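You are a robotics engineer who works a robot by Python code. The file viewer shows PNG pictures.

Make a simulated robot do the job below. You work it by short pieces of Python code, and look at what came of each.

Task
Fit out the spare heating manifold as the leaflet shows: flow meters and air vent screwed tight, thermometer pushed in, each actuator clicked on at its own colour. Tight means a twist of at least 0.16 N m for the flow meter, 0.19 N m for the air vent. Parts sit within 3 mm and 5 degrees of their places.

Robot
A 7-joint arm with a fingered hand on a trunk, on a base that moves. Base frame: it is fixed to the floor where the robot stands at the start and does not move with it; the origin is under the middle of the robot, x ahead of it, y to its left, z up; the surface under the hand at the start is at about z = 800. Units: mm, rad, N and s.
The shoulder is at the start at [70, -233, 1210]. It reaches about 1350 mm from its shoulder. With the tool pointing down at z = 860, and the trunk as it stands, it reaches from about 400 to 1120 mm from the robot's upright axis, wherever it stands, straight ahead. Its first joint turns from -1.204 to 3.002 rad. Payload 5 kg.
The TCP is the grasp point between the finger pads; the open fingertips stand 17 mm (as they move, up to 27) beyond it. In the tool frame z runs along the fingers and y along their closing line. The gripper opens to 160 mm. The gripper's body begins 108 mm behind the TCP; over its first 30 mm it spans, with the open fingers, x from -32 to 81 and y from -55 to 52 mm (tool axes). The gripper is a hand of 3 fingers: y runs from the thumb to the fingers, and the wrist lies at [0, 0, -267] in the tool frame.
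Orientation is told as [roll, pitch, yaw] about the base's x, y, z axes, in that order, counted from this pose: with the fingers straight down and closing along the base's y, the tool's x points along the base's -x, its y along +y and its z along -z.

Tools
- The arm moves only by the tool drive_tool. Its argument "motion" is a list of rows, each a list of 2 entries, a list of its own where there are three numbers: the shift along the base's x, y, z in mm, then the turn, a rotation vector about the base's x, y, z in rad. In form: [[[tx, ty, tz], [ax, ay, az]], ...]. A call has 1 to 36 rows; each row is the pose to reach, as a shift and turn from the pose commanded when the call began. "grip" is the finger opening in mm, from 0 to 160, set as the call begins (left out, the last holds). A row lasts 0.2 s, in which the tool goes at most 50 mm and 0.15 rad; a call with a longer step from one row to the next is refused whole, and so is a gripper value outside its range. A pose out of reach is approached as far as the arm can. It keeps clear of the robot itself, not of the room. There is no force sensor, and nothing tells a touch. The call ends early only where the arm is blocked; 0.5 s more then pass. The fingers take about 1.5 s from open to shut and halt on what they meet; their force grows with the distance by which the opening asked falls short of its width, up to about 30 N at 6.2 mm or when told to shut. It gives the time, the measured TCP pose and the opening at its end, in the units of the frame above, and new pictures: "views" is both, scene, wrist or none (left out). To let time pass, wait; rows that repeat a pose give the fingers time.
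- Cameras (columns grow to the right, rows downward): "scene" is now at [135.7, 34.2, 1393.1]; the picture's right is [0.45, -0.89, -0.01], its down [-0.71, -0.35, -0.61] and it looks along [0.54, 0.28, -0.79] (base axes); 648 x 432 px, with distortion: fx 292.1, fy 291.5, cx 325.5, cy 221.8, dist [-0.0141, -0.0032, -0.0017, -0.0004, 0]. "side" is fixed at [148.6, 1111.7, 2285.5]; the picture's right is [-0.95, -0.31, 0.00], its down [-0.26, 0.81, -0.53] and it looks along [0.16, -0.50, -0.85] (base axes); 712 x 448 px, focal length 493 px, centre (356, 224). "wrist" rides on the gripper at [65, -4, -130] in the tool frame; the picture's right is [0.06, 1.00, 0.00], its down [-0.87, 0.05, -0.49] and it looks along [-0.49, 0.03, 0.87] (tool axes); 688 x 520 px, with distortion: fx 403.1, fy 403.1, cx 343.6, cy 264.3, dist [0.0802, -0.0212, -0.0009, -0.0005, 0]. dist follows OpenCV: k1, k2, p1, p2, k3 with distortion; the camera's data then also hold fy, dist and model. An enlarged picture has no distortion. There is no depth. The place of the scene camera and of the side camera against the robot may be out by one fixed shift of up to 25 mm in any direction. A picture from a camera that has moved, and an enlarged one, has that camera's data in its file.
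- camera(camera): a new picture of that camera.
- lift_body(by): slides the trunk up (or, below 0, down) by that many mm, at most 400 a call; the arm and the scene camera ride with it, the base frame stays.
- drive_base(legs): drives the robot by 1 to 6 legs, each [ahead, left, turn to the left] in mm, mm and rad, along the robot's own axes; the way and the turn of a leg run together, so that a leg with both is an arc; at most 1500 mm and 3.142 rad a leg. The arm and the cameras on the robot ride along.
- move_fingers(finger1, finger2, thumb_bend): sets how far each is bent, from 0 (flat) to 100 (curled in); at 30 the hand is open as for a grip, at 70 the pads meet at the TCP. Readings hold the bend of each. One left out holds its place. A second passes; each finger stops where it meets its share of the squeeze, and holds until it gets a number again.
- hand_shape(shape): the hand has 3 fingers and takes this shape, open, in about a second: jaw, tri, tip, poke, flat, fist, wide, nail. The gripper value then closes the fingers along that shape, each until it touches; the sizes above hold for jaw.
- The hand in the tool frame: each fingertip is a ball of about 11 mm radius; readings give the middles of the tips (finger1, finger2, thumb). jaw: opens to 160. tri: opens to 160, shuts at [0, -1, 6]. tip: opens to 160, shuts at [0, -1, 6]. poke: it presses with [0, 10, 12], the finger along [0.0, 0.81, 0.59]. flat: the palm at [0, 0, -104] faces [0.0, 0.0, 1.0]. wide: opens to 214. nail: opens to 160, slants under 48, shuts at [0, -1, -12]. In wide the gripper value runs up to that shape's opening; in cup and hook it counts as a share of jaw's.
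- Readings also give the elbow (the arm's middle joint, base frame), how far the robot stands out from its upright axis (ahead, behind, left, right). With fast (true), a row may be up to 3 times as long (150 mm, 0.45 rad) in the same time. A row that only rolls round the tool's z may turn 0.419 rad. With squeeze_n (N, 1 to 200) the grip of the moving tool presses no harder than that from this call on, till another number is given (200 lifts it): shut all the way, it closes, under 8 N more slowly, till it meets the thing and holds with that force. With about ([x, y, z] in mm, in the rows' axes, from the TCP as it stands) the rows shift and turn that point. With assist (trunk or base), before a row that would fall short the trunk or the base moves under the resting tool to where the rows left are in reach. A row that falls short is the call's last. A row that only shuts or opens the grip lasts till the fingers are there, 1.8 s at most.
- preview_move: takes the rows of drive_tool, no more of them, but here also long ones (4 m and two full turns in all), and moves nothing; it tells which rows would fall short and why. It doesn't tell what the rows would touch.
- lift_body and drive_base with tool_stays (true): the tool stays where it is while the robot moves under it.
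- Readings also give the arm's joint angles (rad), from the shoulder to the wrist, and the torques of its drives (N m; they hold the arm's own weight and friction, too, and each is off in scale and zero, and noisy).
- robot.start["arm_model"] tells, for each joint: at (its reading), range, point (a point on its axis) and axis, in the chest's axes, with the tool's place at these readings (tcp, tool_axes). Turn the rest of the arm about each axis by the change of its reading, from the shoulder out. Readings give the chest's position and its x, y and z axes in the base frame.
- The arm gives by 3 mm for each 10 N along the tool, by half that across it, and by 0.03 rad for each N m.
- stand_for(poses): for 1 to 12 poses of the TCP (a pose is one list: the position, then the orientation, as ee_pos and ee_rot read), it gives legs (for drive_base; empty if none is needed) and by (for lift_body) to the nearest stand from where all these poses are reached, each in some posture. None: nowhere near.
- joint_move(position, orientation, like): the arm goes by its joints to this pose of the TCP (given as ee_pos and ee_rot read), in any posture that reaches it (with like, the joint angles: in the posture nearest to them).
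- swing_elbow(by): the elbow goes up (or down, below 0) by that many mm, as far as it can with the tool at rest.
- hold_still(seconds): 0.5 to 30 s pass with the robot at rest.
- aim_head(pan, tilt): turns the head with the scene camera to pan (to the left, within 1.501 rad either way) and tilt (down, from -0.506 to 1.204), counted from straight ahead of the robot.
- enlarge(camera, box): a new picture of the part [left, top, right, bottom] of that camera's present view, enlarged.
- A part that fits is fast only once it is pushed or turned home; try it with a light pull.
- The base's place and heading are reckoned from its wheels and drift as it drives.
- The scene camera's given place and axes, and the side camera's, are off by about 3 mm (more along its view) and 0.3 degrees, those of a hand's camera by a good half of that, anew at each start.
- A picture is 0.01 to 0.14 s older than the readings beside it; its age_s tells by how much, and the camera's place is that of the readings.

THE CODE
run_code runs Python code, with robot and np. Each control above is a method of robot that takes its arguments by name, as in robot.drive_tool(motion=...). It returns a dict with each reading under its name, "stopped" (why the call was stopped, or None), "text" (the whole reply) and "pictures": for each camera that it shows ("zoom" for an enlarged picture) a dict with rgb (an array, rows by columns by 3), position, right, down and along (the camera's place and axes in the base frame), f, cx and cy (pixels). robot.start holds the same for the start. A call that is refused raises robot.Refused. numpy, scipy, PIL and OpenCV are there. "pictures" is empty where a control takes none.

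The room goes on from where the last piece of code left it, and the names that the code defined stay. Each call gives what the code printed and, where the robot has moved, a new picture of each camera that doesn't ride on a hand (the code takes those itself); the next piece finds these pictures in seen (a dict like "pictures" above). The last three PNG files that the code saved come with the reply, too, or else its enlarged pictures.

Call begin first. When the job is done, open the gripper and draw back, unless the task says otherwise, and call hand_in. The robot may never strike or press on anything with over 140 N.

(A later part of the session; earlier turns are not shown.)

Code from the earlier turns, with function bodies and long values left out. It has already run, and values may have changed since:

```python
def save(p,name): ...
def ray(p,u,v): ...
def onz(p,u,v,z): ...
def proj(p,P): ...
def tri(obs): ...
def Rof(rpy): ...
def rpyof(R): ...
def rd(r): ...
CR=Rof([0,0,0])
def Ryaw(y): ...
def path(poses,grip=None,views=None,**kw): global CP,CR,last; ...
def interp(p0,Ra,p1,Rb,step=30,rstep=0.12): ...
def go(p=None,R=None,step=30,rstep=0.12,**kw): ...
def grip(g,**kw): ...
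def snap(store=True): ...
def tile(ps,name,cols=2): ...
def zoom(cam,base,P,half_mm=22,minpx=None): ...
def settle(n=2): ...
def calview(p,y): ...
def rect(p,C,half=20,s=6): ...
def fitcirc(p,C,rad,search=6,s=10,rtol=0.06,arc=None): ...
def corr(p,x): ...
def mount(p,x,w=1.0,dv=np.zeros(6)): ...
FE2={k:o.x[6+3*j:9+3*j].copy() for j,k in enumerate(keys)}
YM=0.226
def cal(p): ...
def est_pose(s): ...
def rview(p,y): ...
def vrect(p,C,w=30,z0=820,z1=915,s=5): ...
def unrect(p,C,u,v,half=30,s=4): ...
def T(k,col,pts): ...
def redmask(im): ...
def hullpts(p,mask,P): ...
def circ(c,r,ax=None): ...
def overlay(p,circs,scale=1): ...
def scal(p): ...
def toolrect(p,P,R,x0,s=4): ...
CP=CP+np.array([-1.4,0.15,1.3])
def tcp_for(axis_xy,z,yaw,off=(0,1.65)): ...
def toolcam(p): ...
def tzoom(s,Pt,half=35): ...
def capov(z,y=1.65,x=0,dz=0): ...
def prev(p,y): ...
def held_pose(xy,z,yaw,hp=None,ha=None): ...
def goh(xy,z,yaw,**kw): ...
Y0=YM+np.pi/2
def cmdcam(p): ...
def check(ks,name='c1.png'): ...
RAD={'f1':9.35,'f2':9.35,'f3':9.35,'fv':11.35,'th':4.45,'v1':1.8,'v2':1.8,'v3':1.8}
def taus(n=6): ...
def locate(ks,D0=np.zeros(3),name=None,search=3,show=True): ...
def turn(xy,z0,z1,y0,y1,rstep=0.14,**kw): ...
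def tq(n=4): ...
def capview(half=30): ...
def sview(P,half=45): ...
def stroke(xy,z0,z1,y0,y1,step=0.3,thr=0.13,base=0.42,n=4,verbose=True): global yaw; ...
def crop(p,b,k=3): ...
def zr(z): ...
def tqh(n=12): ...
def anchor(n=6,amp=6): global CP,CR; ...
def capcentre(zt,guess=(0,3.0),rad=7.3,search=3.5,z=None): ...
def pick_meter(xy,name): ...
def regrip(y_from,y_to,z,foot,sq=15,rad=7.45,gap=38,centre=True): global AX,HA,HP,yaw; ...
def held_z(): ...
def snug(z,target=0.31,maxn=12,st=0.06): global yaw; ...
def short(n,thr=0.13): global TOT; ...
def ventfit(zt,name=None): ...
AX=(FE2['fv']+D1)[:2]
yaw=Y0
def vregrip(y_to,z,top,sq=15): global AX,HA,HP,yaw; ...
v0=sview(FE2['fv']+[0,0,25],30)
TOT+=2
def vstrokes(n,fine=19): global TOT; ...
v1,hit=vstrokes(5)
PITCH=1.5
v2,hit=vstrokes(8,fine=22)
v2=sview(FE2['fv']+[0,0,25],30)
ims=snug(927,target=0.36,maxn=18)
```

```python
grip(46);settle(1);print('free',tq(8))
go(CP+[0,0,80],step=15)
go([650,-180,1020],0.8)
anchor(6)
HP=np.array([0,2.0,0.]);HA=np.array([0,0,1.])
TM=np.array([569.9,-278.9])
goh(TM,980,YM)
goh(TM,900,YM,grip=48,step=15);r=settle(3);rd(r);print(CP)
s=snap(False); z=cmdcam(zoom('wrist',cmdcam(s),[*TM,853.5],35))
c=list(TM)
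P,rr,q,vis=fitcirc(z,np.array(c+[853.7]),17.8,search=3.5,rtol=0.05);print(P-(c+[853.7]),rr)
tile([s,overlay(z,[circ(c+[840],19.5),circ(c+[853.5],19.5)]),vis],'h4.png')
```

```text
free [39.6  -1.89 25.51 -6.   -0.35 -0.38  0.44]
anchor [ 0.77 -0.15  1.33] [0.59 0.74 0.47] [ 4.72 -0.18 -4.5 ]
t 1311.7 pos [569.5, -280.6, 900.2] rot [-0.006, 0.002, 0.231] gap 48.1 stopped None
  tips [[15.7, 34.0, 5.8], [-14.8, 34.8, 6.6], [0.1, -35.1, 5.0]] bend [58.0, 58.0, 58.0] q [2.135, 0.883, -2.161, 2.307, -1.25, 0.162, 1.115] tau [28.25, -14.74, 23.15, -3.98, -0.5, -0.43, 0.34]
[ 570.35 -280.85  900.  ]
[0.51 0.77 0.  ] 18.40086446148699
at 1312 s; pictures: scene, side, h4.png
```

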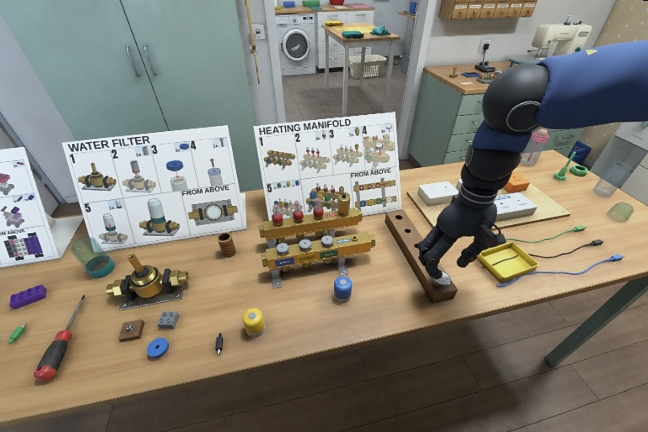

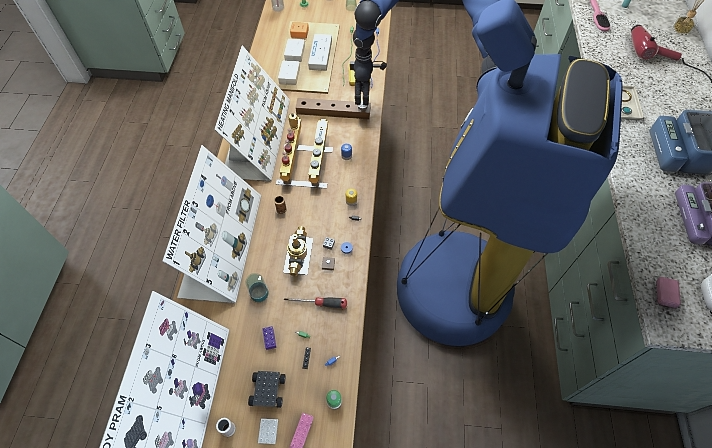

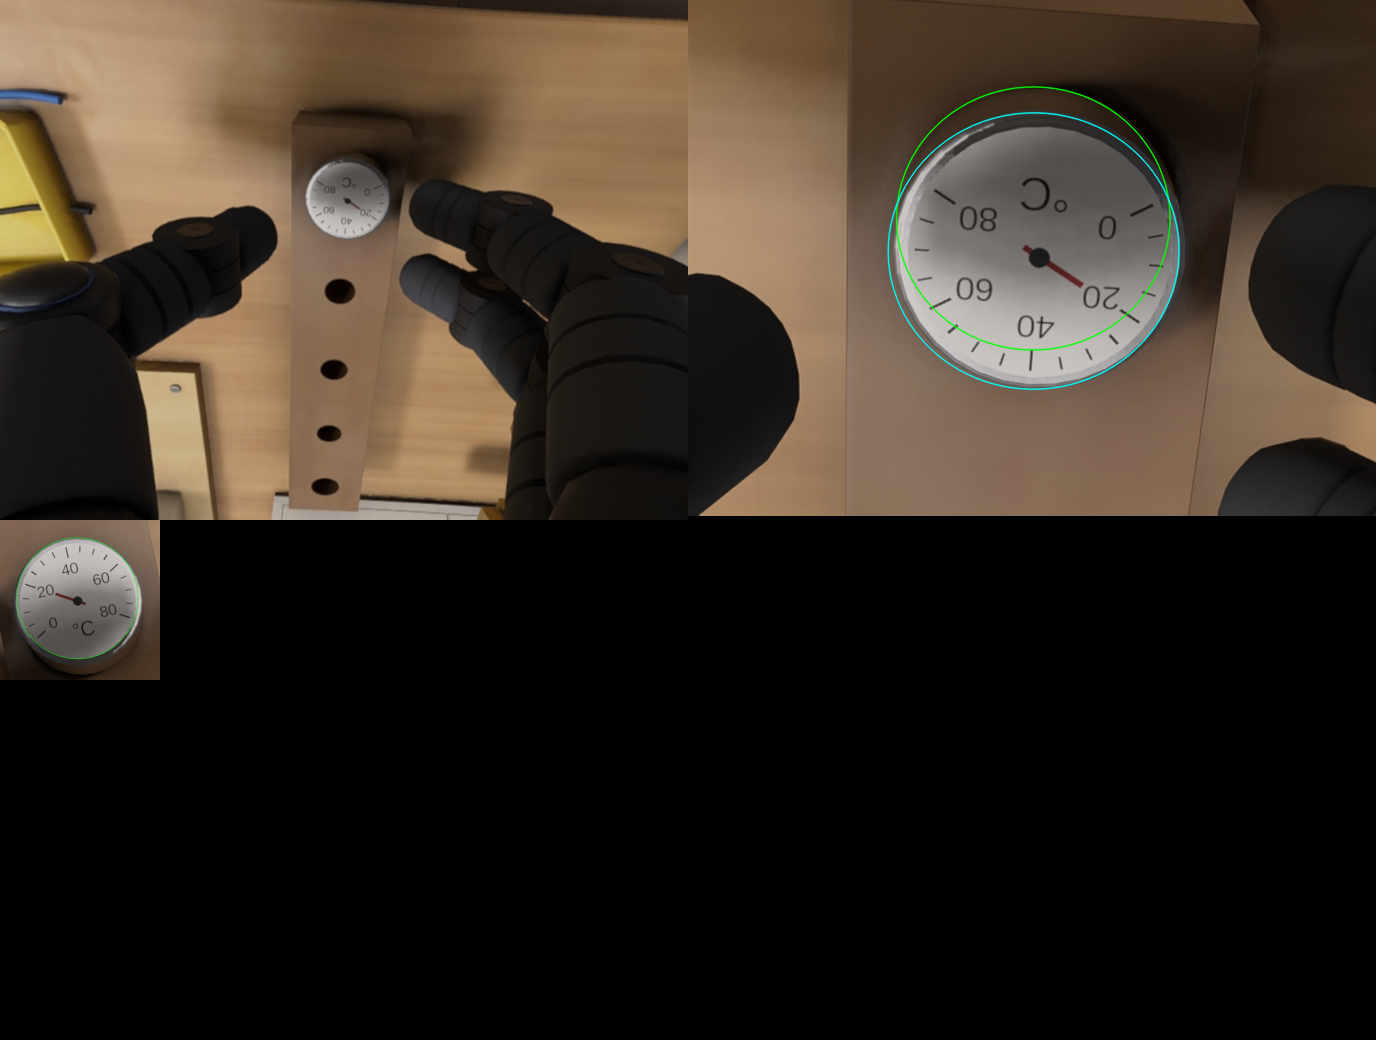

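```python
TM2=TM+[0.5,0.7]
goh(TM2,857.5,YM,step=10,grip=46);r=settle(3);rd(r);print(tq(4))
def dialfit(zt):
    z=capview(34)
    P,rr,q,vis=fitcirc(z,np.array([0,2.0,zt]),1.45,search=3,rtol=0.1)
    P2,r2,q,vis2=fitcirc(z,np.array([P[0],P[1],zt]),19.2,search=1.5,rtol=0.03)
    ov=overlay(z,[circ([0,2.0,zt+13.5],19.3),circ([0,2.0,zt],19.3)])
    ov[:160,:160]=vis;ov[160:320,:160]=vis2
    print('hub',P,round(rr,2),'rim',P2,round(r2,2));return P,ov
P,ov1=dialfit(3.8)
d=CR@np.array([P[0],P[1]-2.0,0])
if np.linalg.norm(d)>0.5 and np.linalg.norm(d)<3:
    go(CP+[d[0],d[1],0]);settle(3);P,ov1=dialfit(3.8)
r=grip(0,squeeze_n=12);r=settle(3);rd(r);print(tq(4))
P,ov2=dialfit(3.8)
v=sview(np.array([*TM,850]),40)
tile([ov1,ov2,v],'h5.png')
```

```text
t 1313.8 pos [570.7, -280.2, 857.7] rot [-0.006, 0.002, 0.231] gap 46.7 stopped None
  tips [[14.8, 32.6, 5.8], [-14.3, 33.5, 6.0], [0.2, -35.1, 3.7]] bend [59.0, 59.0, 58.0] q [2.066, 0.874, -2.187, 2.295, -1.211, 0.082, 1.108] tau [28.4, -13.92, 22.16, -2.16, -0.28, -0.28, 0.48]
[ 28.51 -14.21  23.11  -2.9   -0.42  -0.36   0.51]
hub [0.75 2.21 3.8 ] 1.33 rim [1.04 2.27 3.8 ] 19.46
hub [-0.27  1.94  3.8 ] 1.32 rim [0.05 2.   3.8 ] 19.41
t 1318.5 pos [568.8, -280.3, 857.0] rot [-0.006, 0.002, 0.231] gap 32.4 stopped None
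  tips [[15.1, 25.7, 6.1], [-15.2, 25.7, 6.1], [0.0, -28.6, 4.4]] bend [63.0, 63.0, 62.0] q [2.066, 0.876, -2.187, 2.299, -1.211, 0.082, 1.11] tau [28.24, -14.57, 23.01, -3.01, -0.39, -0.45, 0.32]
[ 28.35 -13.89  23.24  -2.98  -0.37  -0.31   0.44]
hub [-0.13  1.54  3.8 ] 1.33 rim [0.21 1.68 3.8 ] 19.39
at 1320 s; pictures: scene, side, h5.png
```

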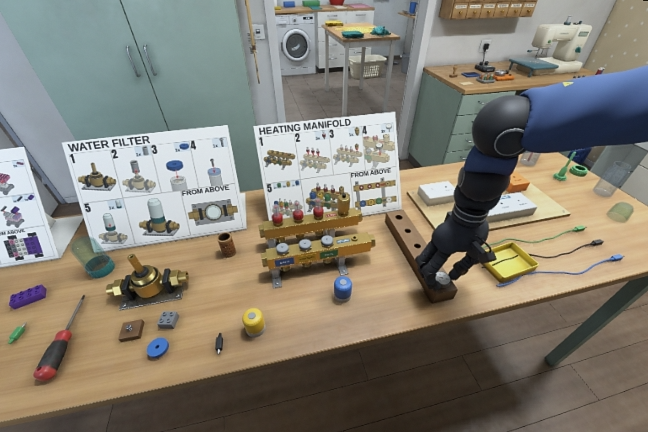

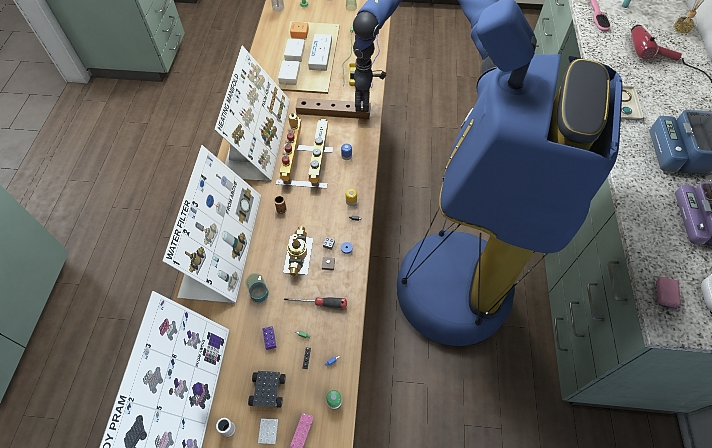

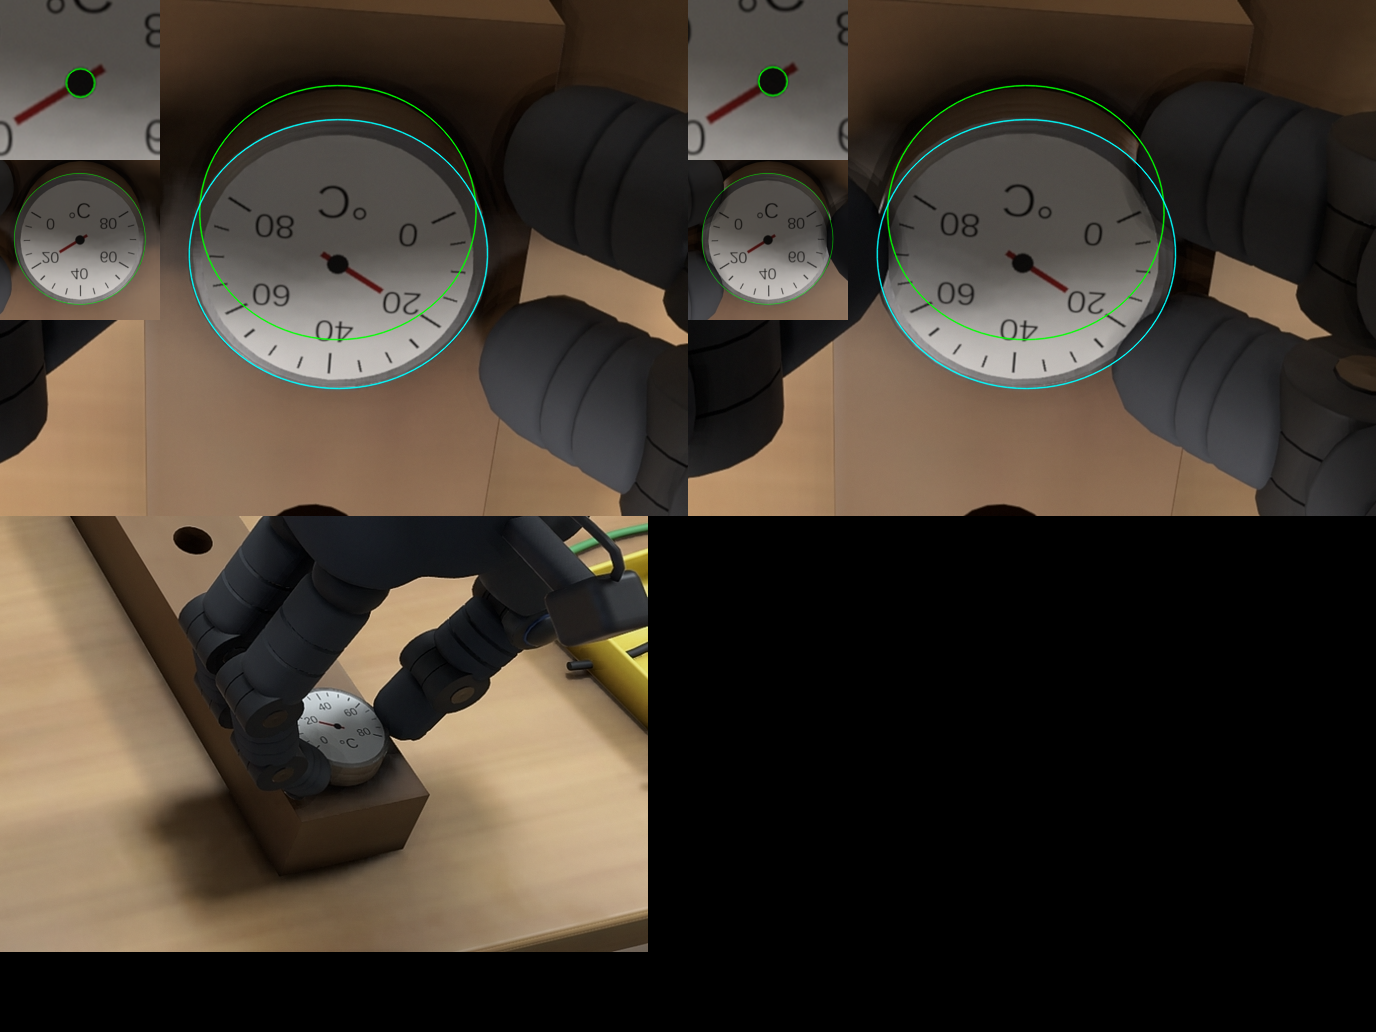

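```python
grip(44);go(CP+[0,0,-1.5]+CR@np.array([0,-0.2,0]));settle(2)
r=grip(0,squeeze_n=12);r=settle(3);rd(r);print(tq(4))
P,ov1=dialfit(2.3)
go(CP+[0,0,8],step=2);r=settle(2);rd(r)
P,ov2=dialfit(2.3)
tile([ov1,ov2],'h6.png')
```

```text
t 1327.8 pos [567.6, -280.3, 856.3] rot [-0.001, -0.003, 0.23] gap 35.4 stopped None
  tips [[14.7, 31.2, 7.1], [-15.3, 31.1, 7.2], [-0.4, -25.9, 4.4]] bend [60.0, 60.0, 62.0] q [2.066, 0.876, -2.196, 2.297, -1.199, 0.077, 1.108] tau [27.37, -13.5, 20.21, -2.87, -1.8, -0.74, 0.4]
[ 28.27 -13.45  20.82  -3.43  -1.98  -0.69   0.38]
hub [-0.37  3.18  2.3 ] 1.33 rim [0.03 3.3  2.3 ] 19.29
t 1332.2 pos [568.3, -281.2, 863.0] rot [-0.005, 0.001, 0.231] gap 34.1 stopped None
  tips [[15.0, 28.0, 5.6], [-15.2, 27.8, 5.8], [0.8, -24.8, 4.1]] bend [62.0, 62.0, 62.0] q [2.077, 0.874, -2.19, 2.299, -1.211, 0.089, 1.112] tau [28.41, -14.16, 23.28, -3.41, -0.4, -0.38, 0.37]
hub [-0.17  3.95  2.3 ] 1.33 rim [0.58 2.5  2.3 ] 18.82
at 1332 s; pictures: scene, side, h6.png
```

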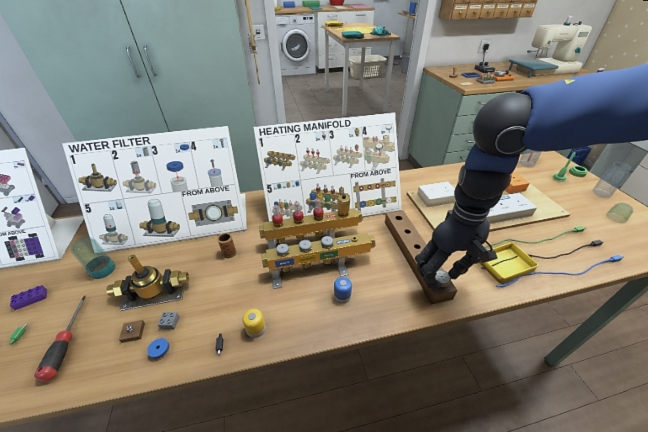

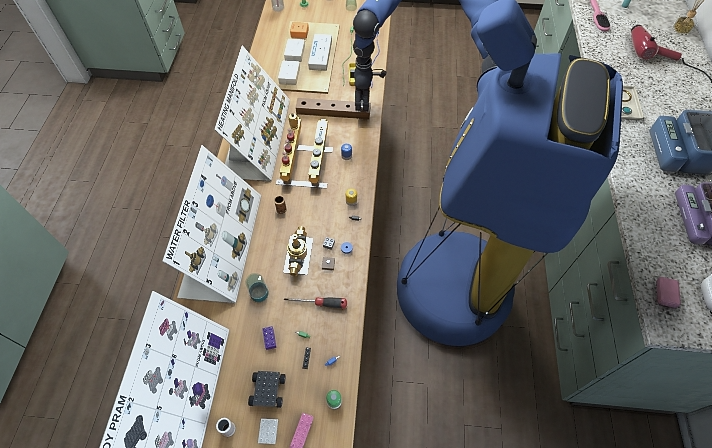

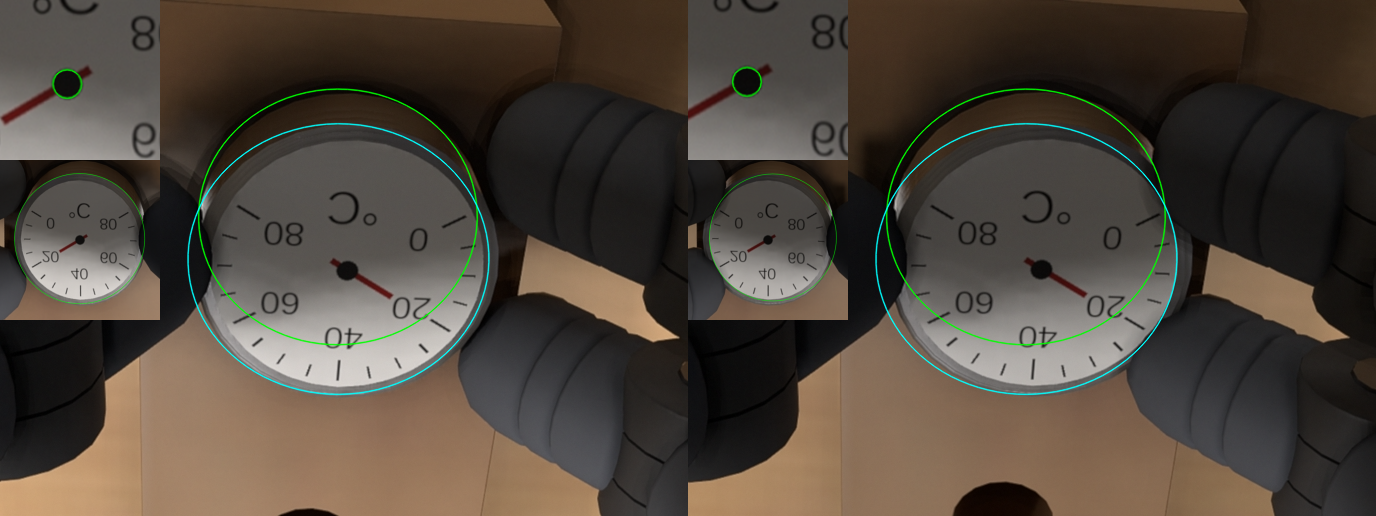

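```python
go(CP+[0,0,35],step=4);r=settle(2);rd(r)
P,ov1=dialfit(2.3)
go(CP+[0,0,50],step=15);r=settle(2)
P,ov1=dialfit(2.3)
go([560,-230,1060],YM)
go([560,-150,1230],-0.25); r=settle(3); rd(r)
sp=robot.aim_head(pan=-0.3,tilt=0.4)['pictures']['scene'];print(sp['position'])
zA=zoom('scene',scal(sp),CP+[0,0,-20],40); PA=(CP.copy(),CR.copy())
go(None,-0.25+1.57); r=settle(3);rd(r)
sp=robot.camera(camera='scene')['pictures']['scene']
zB=zoom('scene',scal(sp),CP+[0,0,-20],40); PB=(CP.copy(),CR.copy())
tile([vrect(scal(zA),PA[0],35,1170,1250,8),vrect(scal(zB),PB[0],35,1170,1250,8),ov1],'h7.png')
```

```text
t 1334.9 pos [569.7, -281.1, 898.1] rot [-0.005, 0.001, 0.231] gap 34.1 stopped None
  tips [[15.0, 28.0, 5.6], [-15.2, 27.8, 5.8], [0.8, -24.8, 4.1]] bend [62.0, 62.0, 62.0] q [2.136, 0.88, -2.169, 2.307, -1.241, 0.157, 1.117] tau [27.92, -16.36, 22.81, -4.14, -0.49, -0.31, 0.41]
hub [-0.17  3.97  2.3 ] 1.33 rim [-0.23  3.83  2.3 ] 19.51
hub [0.08 4.18 2.3 ] 1.32 rim [0.41 4.16 2.3 ] 19.11
t 1340.6 pos [561.3, -151.7, 1230.4] rot [-0.005, 0.001, -0.247] gap 32.6 stopped None
  tips [[15.1, 28.2, 7.1], [-15.1, 28.2, 7.4], [0.8, -24.8, 4.1]] bend [61.0, 61.0, 62.0] q [2.642, 0.593, -2.065, 2.128, -1.271, 0.813, 1.681] tau [23.28, -12.98, 18.95, -9.57, -0.4, -0.36, 0.34]
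[ 165.1  -39.2 1446.8]
t 1345.8 pos [559.0, -150.3, 1231.3] rot [-0.002, -0.004, 1.321] gap 33.5 stopped None
  tips [[15.1, 28.2, 7.1], [-15.6, 28.3, 6.1], [-0.4, -24.9, 3.1]] bend [61.0, 61.0, 62.0] q [2.676, 0.586, -2.105, 2.138, -1.222, 0.815, 0.131] tau [23.08, -12.02, 18.21, -10.74, -0.28, -0.41, 0.41]
at 1346 s; pictures: scene, side, h7.png
```

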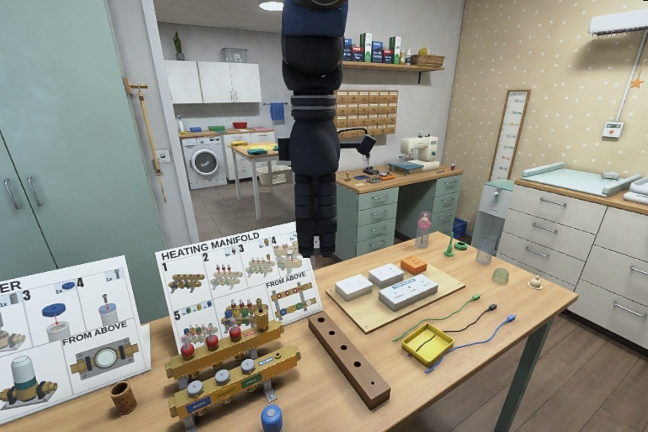

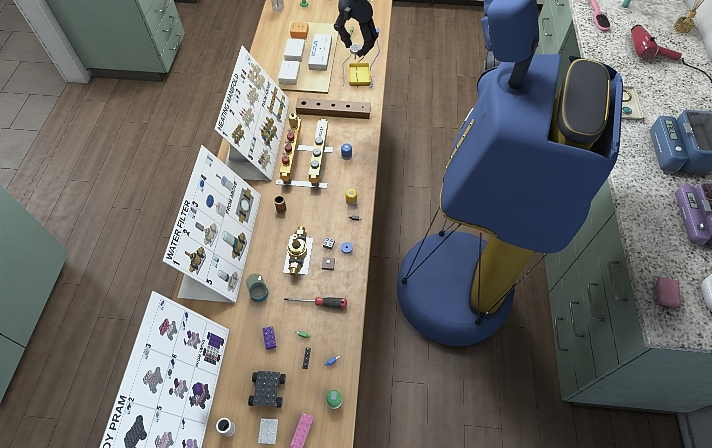

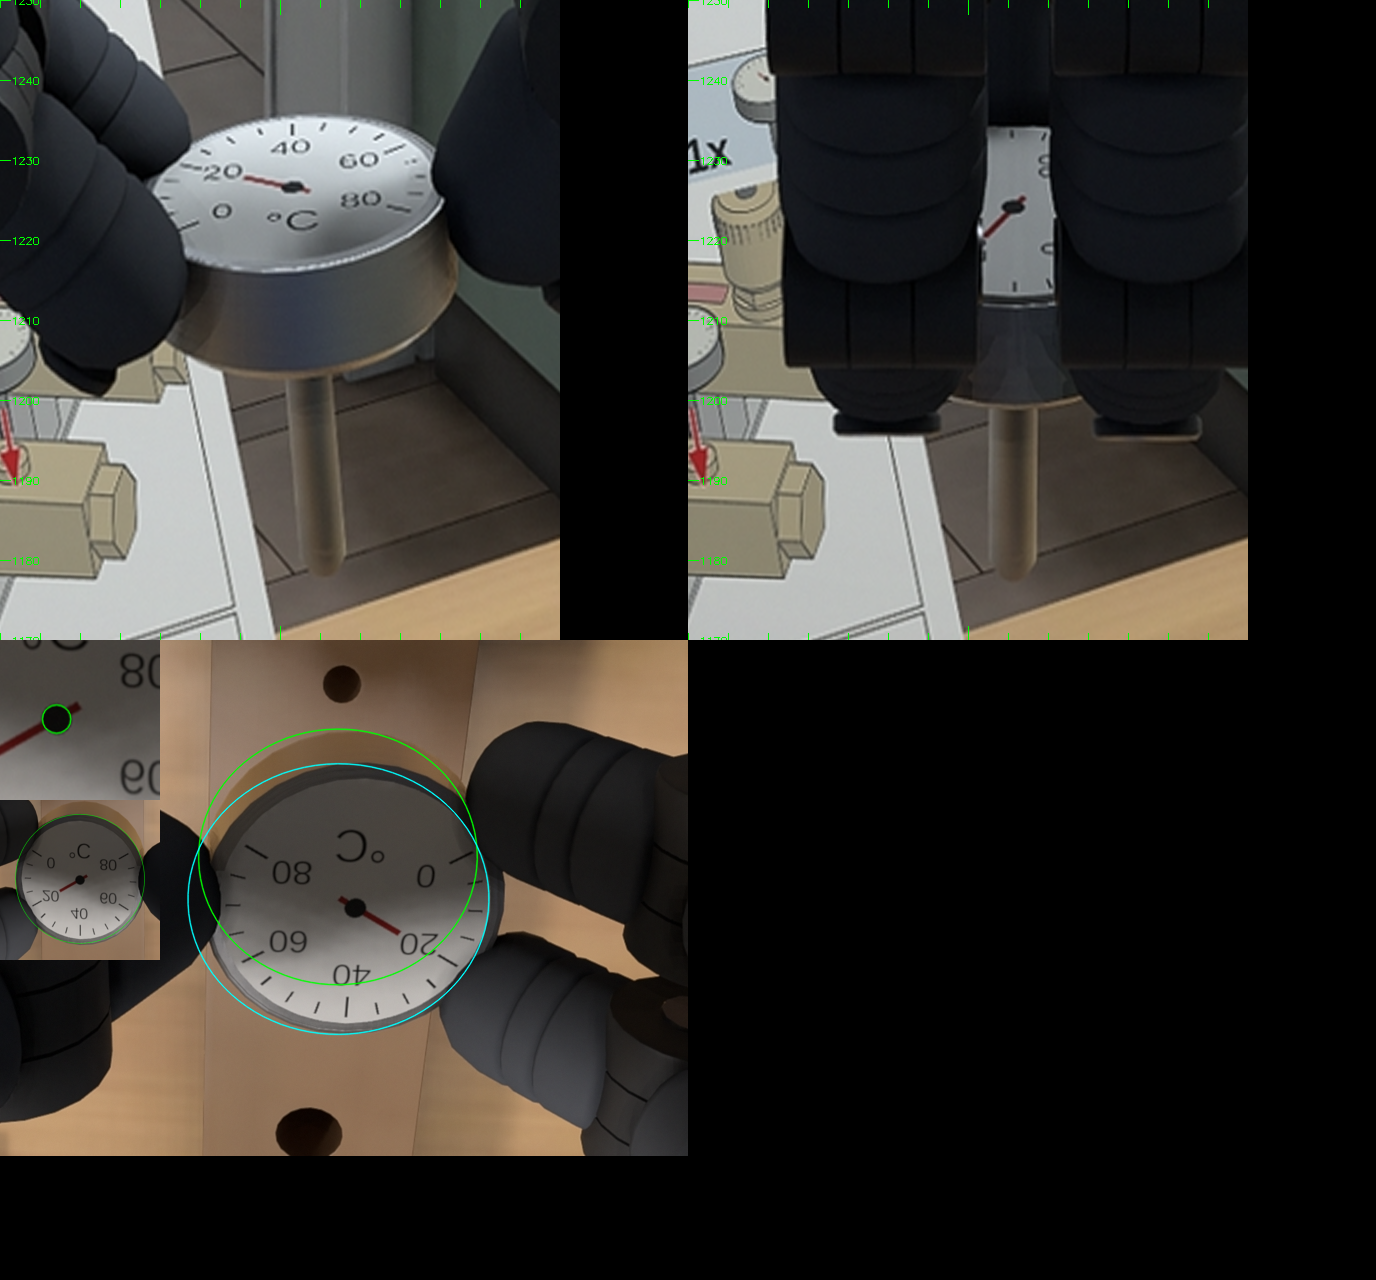

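```python
go(None,-0.25);settle(1)
P,ov1=dialfit(2.3)
HA=np.array([0,-0.077,1.]);HP=np.array([P[0]*0.5,P[1]+0.077*2.3,0])
robot.aim_head(pan=-0.05,tilt=0.75)
go([620,-110,1080],YM)
goh(FE2['th'],1020,YM)
goh(FE2['th'],980,YM,step=12);r=settle(3);rd(r)
D,s=locate(['th','v3','v2'],[0,0,0],'h8.png')
```

```text
hub [-0.12  4.28  2.3 ] 1.33 rim [-0.77  3.26  2.3 ] 18.82
t 1354.9 pos [671.8, -85.6, 978.6] rot [0.074, -0.002, 0.225] gap 33.5 stopped None
  tips [[15.1, 28.2, 7.1], [-15.6, 28.3, 6.1], [-0.4, -24.9, 3.1]] bend [61.0, 61.0, 62.0] q [2.239, 0.475, -2.187, 2.042, -0.99, 0.417, 1.29] tau [34.38, -4.81, 23.17, -5.97, 0.05, -0.21, 0.46]
  D [-0.63 -1.41  1.57] dyaw -0.001 res [-0.13  0.01  1.04  0.33 -0.52 -0.37] [('th', 4.52), ('v3', 1.94), ('v2', 1.76)]
at 1355 s; pictures: scene, side, h8.png
```

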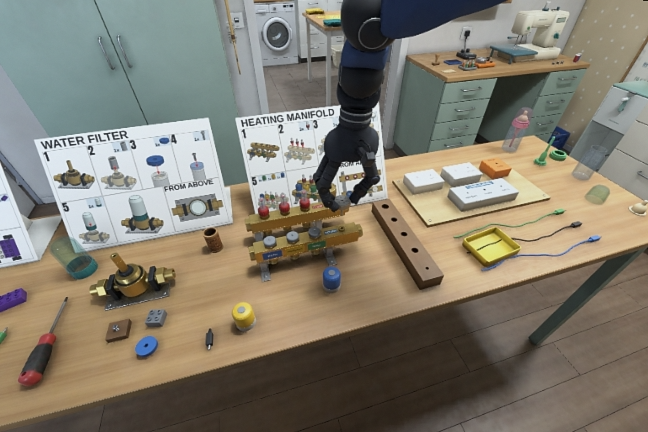

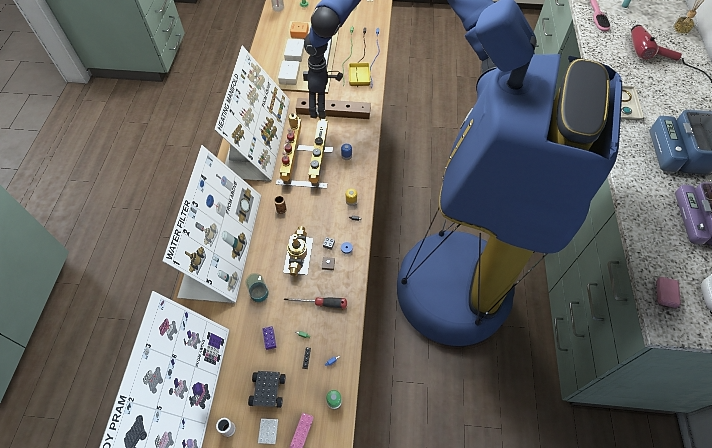

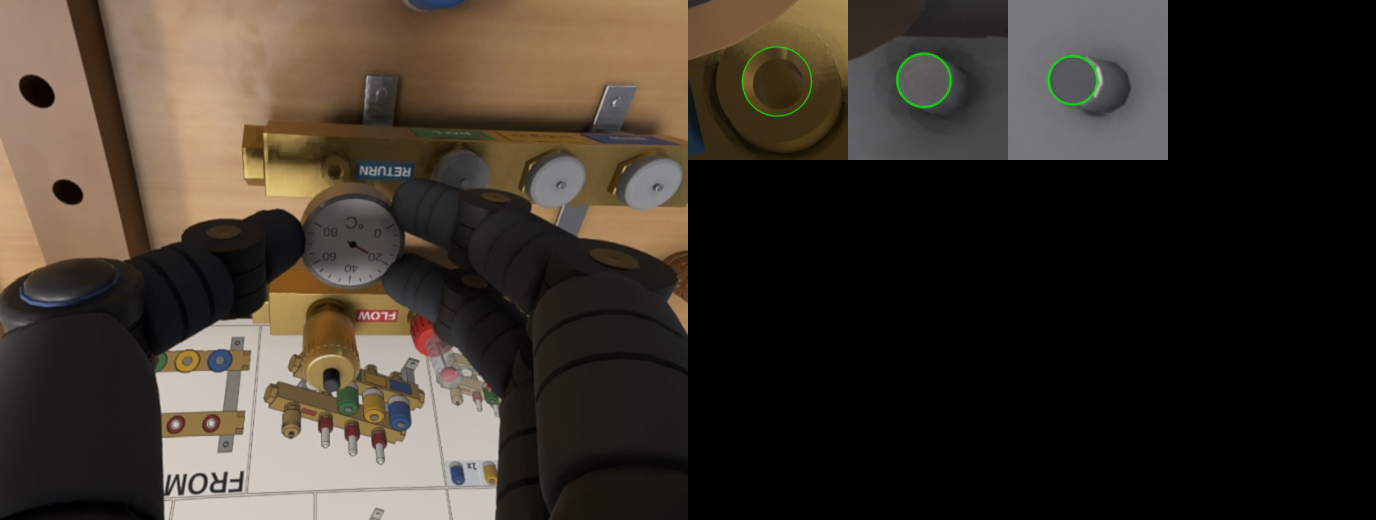

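```python
D1=D.copy()
goh(FE2['th']+D1,945.5,YM,step=7);r=settle(3);rd(r)
D,s=locate(['v2','v1'],D1,search=2)
def gam(im,g=0.7): return (255*(im/255.)**g).astype(np.uint8)
v=sview(FE2['th']+[0,0,15],30)
sd_=robot.camera(camera='side')['pictures']['side']
vs=scal(zoom('side',scal(sd_),FE2['th']+[0,0,15],30))
tile([gam(vrect(v,FE2['th'],22,875,925,12)),gam(vrect(vs,FE2['th'],22,865,925,10))],'h9.png')
```

```text
t 1357.0 pos [669.2, -84.4, 945.5] rot [0.074, -0.002, 0.225] gap 33.5 stopped None
  tips [[15.1, 28.2, 7.1], [-15.6, 28.3, 6.1], [-0.4, -24.9, 3.1]] bend [61.0, 61.0, 62.0] q [2.197, 0.471, -2.206, 2.051, -0.965, 0.361, 1.297] tau [33.56, -5.81, 22.5, -6.72, 0.04, -0.35, 0.35]
  D [ 0.49 -3.39  1.57] dyaw 0.0 res [0. 0.] [('v2', 1.74)]
at 1357 s; pictures: scene, side, h9.png
```

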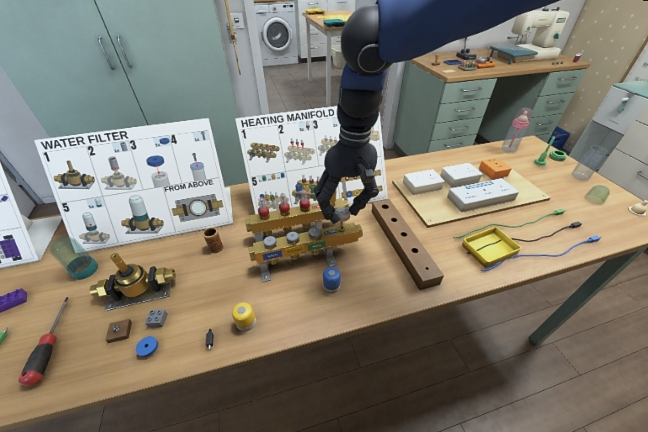

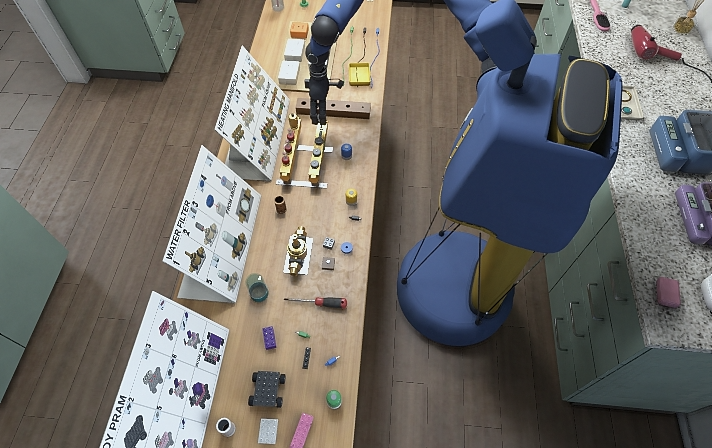

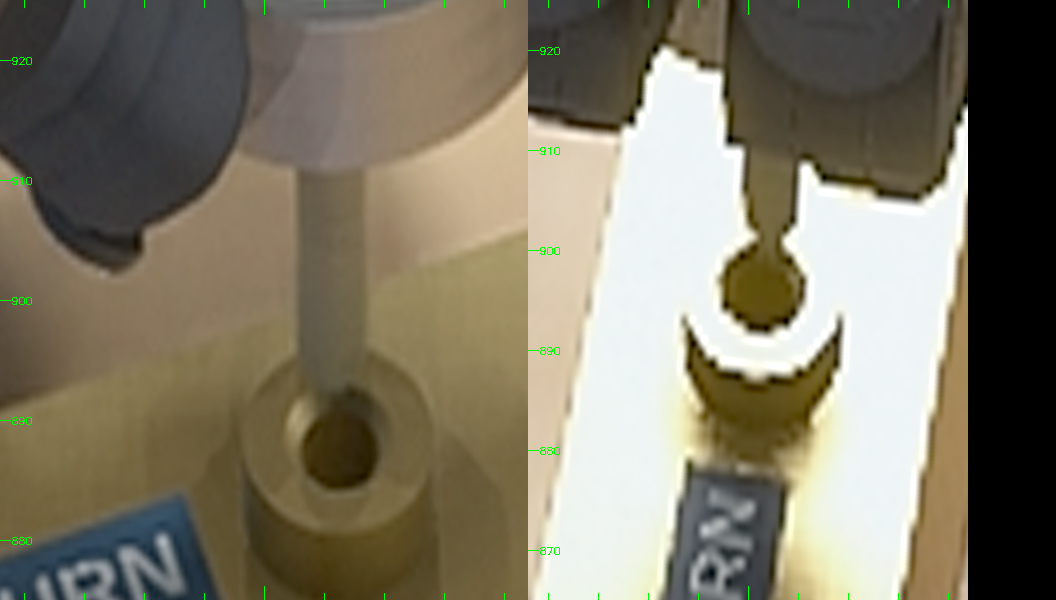

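```python
AX=(FE2['th']+D1)[:2]+[1.1,-0.7]
goh(AX,944,YM);settle(2)
v=sview(FE2['th']+[0,0,15],30)
sd_=robot.camera(camera='side')['pictures']['side']
vs=scal(zoom('side',scal(sd_),FE2['th']+[0,0,15],30))
ims=[gam(vrect(v,FE2['th'],22,875,925,10)),gam(vrect(vs,FE2['th'],22,865,915,10))]
t0=tq(6);print(t0)
for zz in [940,936,930,924,919]:
    goh(AX,zz,YM,step=2);r=settle(1);t=tq(4)
    print(zz,np.array(r['ee_pos'])-CP,r['finger_gap'],t-t0)
    if t[0]-t0[0]<-3: break
v=sview(FE2['th']+[0,0,15],30)
ims.append(gam(vrect(v,FE2['th'],22,875,925,10)))
P,ov=dialfit(2.3)
tile(ims,'i1.png',3)
```

```text
[34.45 -5.64 23.23 -6.45  0.04 -0.31  0.42]
940 [ 0.16 -0.22  1.24] 33.5 [ 0.32 -0.01 -0.28 -0.44 -0.06 -0.03  0.  ]
936 [-1.14  0.18 -0.56] 33.5 [ 0.42  0.15 -0.27  0.43 -0.18 -0.04  0.06]
930 [-0.84 -0.12  0.04] 33.6 [ 0.41  0.29  0.16  0.39 -0.09 -0.06  0.04]
924 [-1.04  1.78  0.54] 33.8 [-0.36 -0.12 -0.99  0.71 -0.19 -0.12 -0.05]
919 [-1.54 -1.72  0.94] 33.8 [ 0.06  0.93 -2.    0.78 -1.05 -0.11  0.01]
hub [-0.25  4.16  2.3 ] 1.35 rim [-0.38  3.89  2.3 ] 19.44
at 1371 s; pictures: scene, side, i1.png
```

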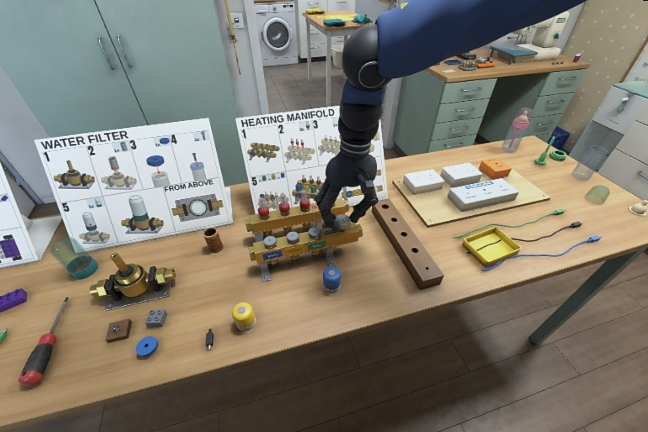

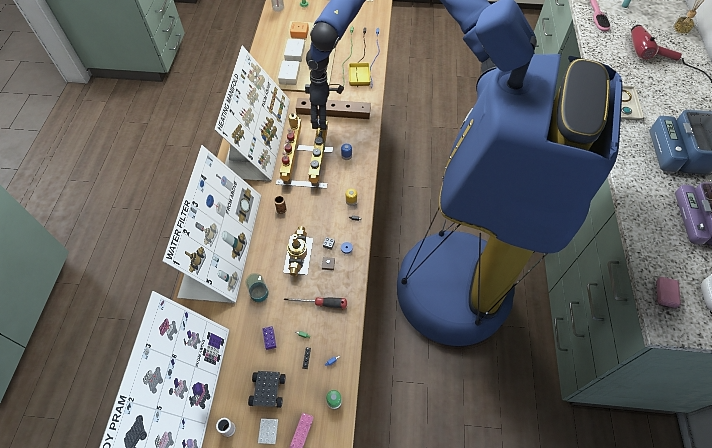

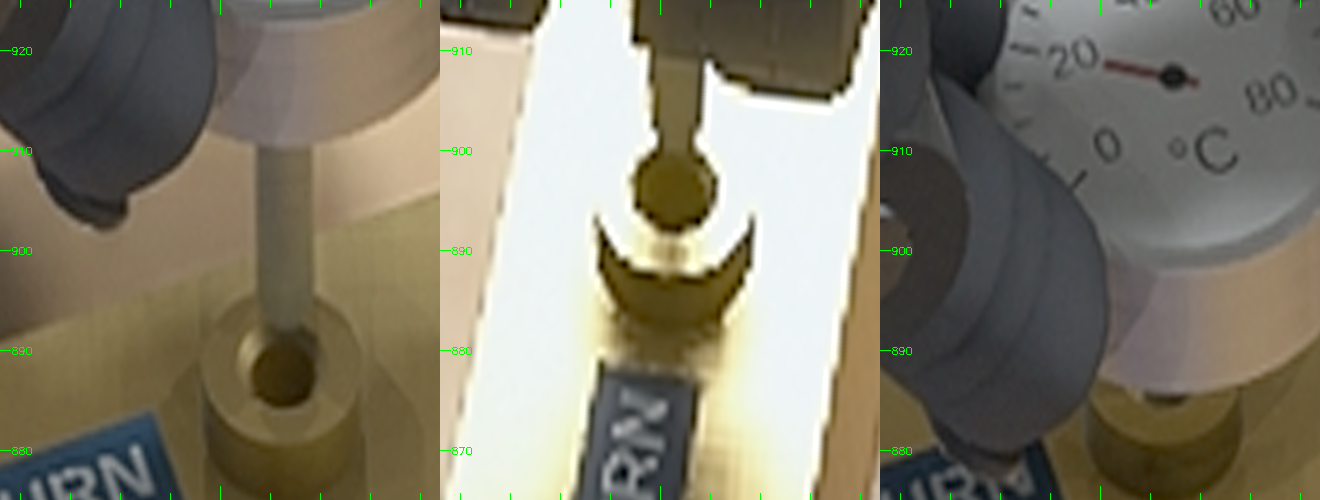

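```python
AX=AX+[0,0.3]
ims=[]
for zz in [916,913,910,908,906,904,902]:
    goh(AX,zz,YM,step=1.5);r=settle(1);t=tq(4)
    print(zz,np.array(r['ee_pos'])-CP,r['finger_gap'],t-t0)
    P,ov=dialfit(2.3)
    v=sview(FE2['th']+[0,0,15],30);ims.append(gam(vrect(v,FE2['th'],25,870,925,6)))
    if t[0]-t0[0]<-6 or abs(P[0])>2.5: break
tile(ims,'i2.png',4)
```

```text
916 [0.06 0.48 1.64] 33.8 [-1.84  0.33 -2.98  0.97 -0.57 -0.18  0.06]
hub [-0.42  4.16  2.3 ] 1.34 rim [-0.54  3.79  2.3 ] 19.39
913 [-0.74 -0.32  2.34] 33.7 [-2.05  0.12 -3.14  1.37 -0.59 -0.19 -0.05]
hub [-0.51  4.15  2.3 ] 1.34 rim [-1.27  3.34  2.3 ] 18.78
910 [-0.74 -0.22  1.74] 34.2 [-1.48 -0.3  -2.6   1.82 -0.1  -0.04  0.04]
hub [-0.52  4.06  2.3 ] 1.34 rim [-1.29  3.21  2.3 ] 18.81
908 [-0.44  0.38  1.94] 34.2 [-1.57 -0.32 -2.23  1.32 -0.09 -0.12  0.04]
hub [-0.46  4.25  2.3 ] 1.34 rim [0.4  4.62 2.3 ] 18.85
906 [-0.24 -0.82  2.24] 33.8 [-1.6   0.49 -3.18  1.56 -0.6  -0.26  0.01]
hub [-0.47  4.47  2.3 ] 1.34 rim [0.45 4.82 2.3 ] 18.83
904 [-0.44  1.38  1.44] 33.8 [-0.93 -0.39 -1.97  0.95  0.02 -0.22 -0.05]
hub [-0.46  4.41  2.3 ] 1.34 rim [0.4  4.77 2.3 ] 18.84
902 [0.26 0.88 2.34] 33.8 [-1.51 -0.83 -1.    1.62  0.23 -0.22  0.03]
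hub [-0.46  4.38  2.3 ] 1.34 rim [0.38 4.78 2.3 ] 18.85
at 1387 s; pictures: scene, side, i2.png
```

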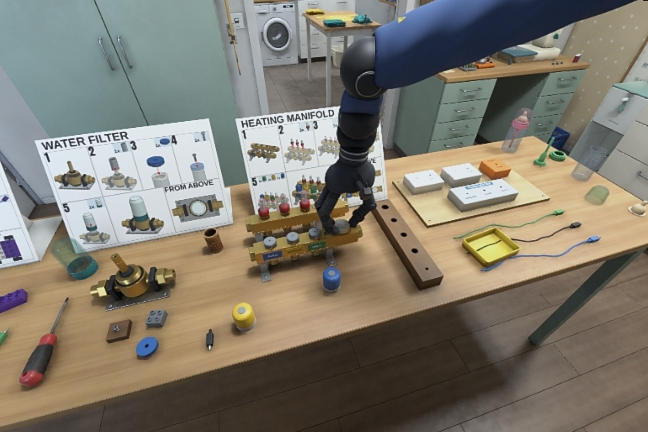

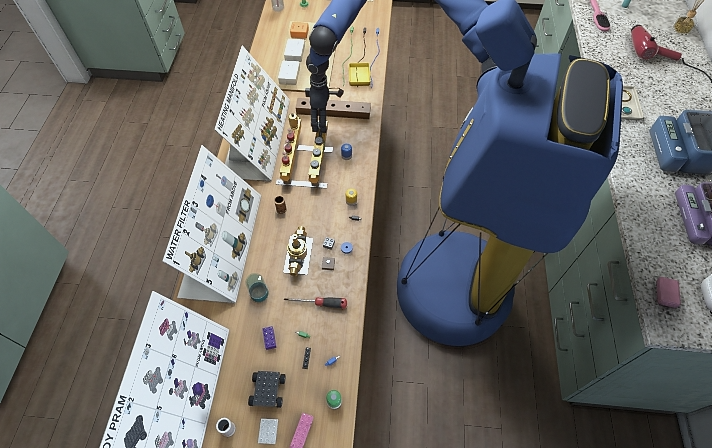

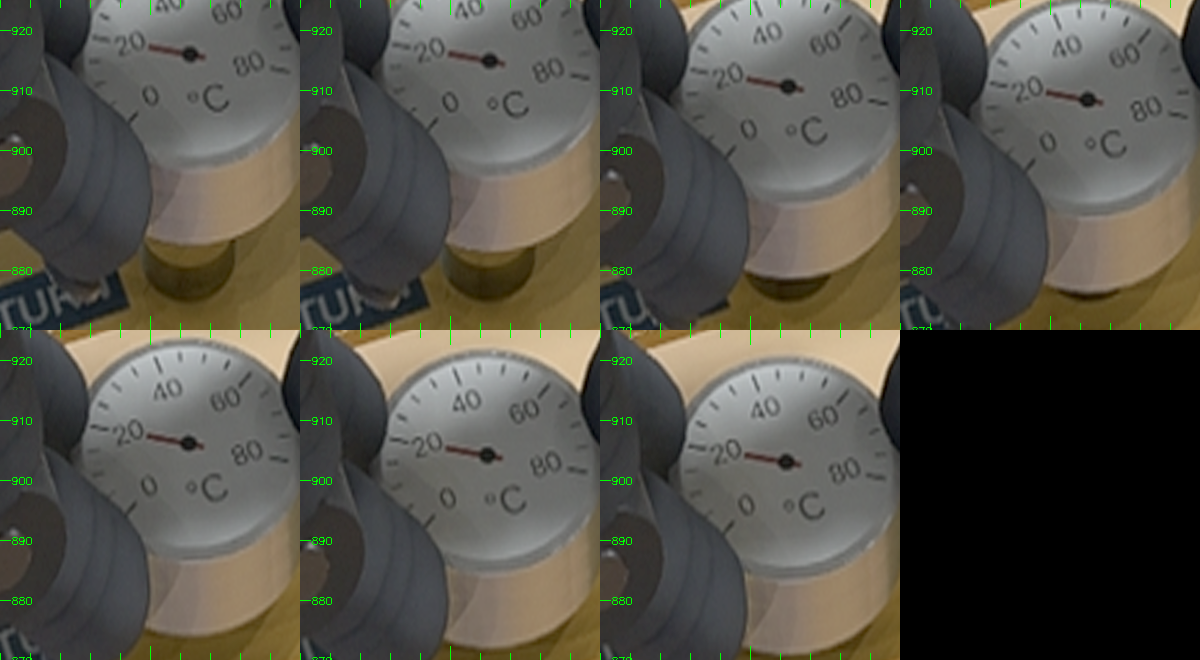

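```python
ims=[]
for zz in [900.5,899,897.5,896]:
    goh(AX,zz,YM,step=1.5);r=settle(1);t=tq(4)
    print(zz,np.array(r['ee_pos'])-CP,r['finger_gap'],t-t0)
    P,ov=dialfit(2.3)
    v=sview(FE2['th']+[0,0,15],30);ims.append(gam(vrect(v,FE2['th'],25,870,925,6)))
    if t[0]-t0[0]<-6 or abs(P[0])>2.5: break
tile(ims,'i3.png',4)
```

```text
900.5 [0.26 0.88 3.54] 33.9 [-1.83 -0.6  -2.76  1.57  0.54 -0.27  0.06]
hub [-0.53  4.41  2.3 ] 1.34 rim [0.35 4.77 2.3 ] 18.87
899 [ 0.56 -0.12  5.44] 33.9 [-3.59 -1.22 -3.96  1.83  0.65 -0.38 -0.  ]
hub [-0.65  4.47  2.3 ] 1.35 rim [0.19 4.84 2.3 ] 18.93
897.5 [ 0.86 -0.42  5.74] 34.0 [-4.64 -1.74 -4.95  1.83  0.73 -0.53  0.01]
hub [-0.86  4.71  2.3 ] 1.35 rim [0.02 5.12 2.3 ] 18.98
896 [0.66 0.38 6.24] 34.5 [-5.1  -1.59 -5.62  2.29  0.61 -0.43  0.01]
hub [-1.31  4.83  2.3 ] 1.36 rim [-0.6   3.91  2.3 ] 18.57
at 1395 s; pictures: scene, side, i3.png
```

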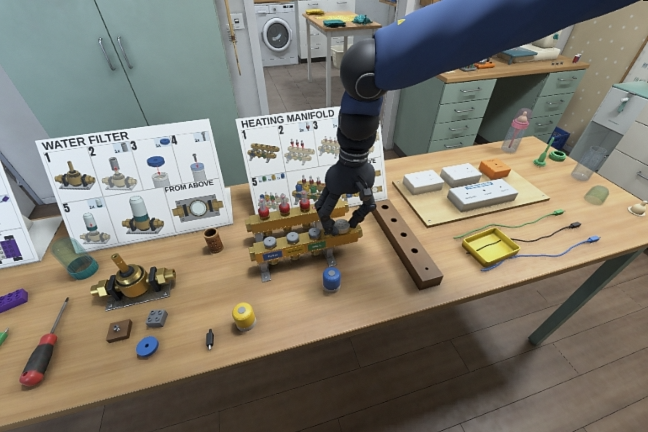

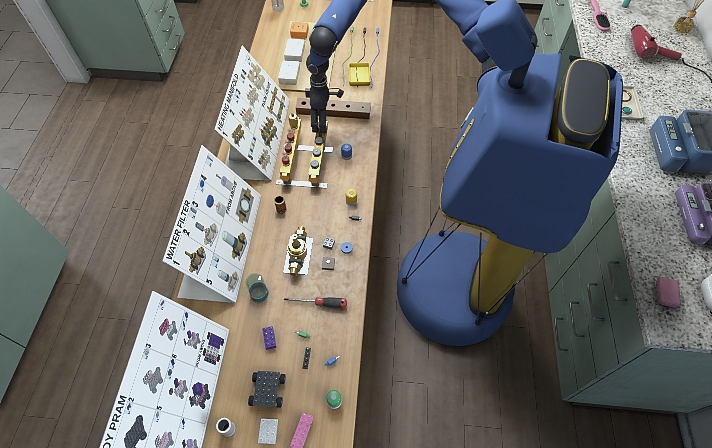

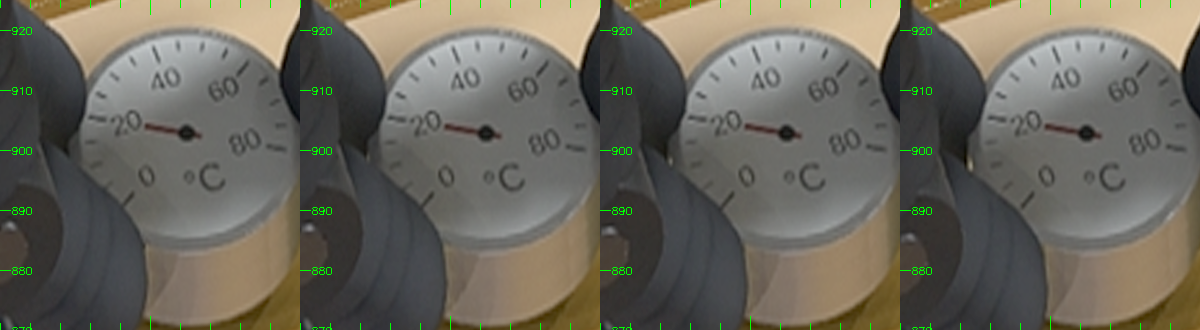

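```python
goh(AX,902,YM,step=2);grip(50);settle(1)
go(CP+[0,0,70],step=12)
HP=np.zeros(3);HA=np.array([0,0,1.])
go([640,-80,1000],YM,grip=160)
anchor(4)
FE2['hub']=FE2['th']+[0,0,13.7];RAD['hub']=1.33
def multi(ks,poses):
    obs={k:[] for k in ks}
    for p,y in poses:
        go(p,y);settle(2);s=snap(False)
        for k in ks:
            z=zoom('wrist',cal(s),FE2[k],22)
            if z is None: continue
            z=cal(z);P,rr,q,vis=fitcirc(z,FE2[k],RAD[k],search=3)
            obs[k].append((z,*proj(z,P)[0]));print(k,P-FE2[k],round(rr,2),end='; ')
        print()
    for k in ks: print(k,tri(obs[k]),FE2[k])
    return obs
ob=multi(['hub','v3','v2'],[([590,-60,990],YM),([690,-45,990],YM),([660,-110,990],Y0),([650,-10,990],Y0-3.0)])
```

```text
anchor [-1.28 -0.22  0.5 ] [1.27 0.43 0.25] [ 1.28  3.37 -0.  ]
hub [-1.04 -0.88  0.  ] 1.35; v3 [-1.38 -0.85  0.  ] 1.73; v2 [-0.89 -0.18  0.  ] 1.75; 
hub [-0.04 -1.73  0.  ] 1.38; v3 [-0.15 -1.55  0.  ] 1.9; v2 [-0.04 -1.31  0.  ] 1.93; 
hub [-0.81 -1.77  0.  ] 1.33; v3 [-0.83 -1.98  0.  ] 1.94; v2 [-0.91 -1.41  0.  ] 1.75; 
hub [-0.59 -0.93  0.  ] 1.36; v3 [-0.74 -0.78  0.  ] 1.7; v2 [-0.78 -0.65  0.  ] 1.68; 
hub (array([669.68, -80.91, 903.04]), [0.5, 0.66, 0.4, 0.04]) [670.13 -79.54 903.68]
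v3 (array([654.2 , -13.63, 901.56]), [0.52, 0.64, 0.4, 0.07]) [654.79 -12.61 902.61]
v2 (array([642.07,  39.45, 901.63]), [0.66, 0.75, 0.44, 0.12]) [642.7   40.09 902.12]
at 1417 s; pictures: scene, side, 3061_zoom.png, 3062_zoom.png, 3063_zoom.png
```

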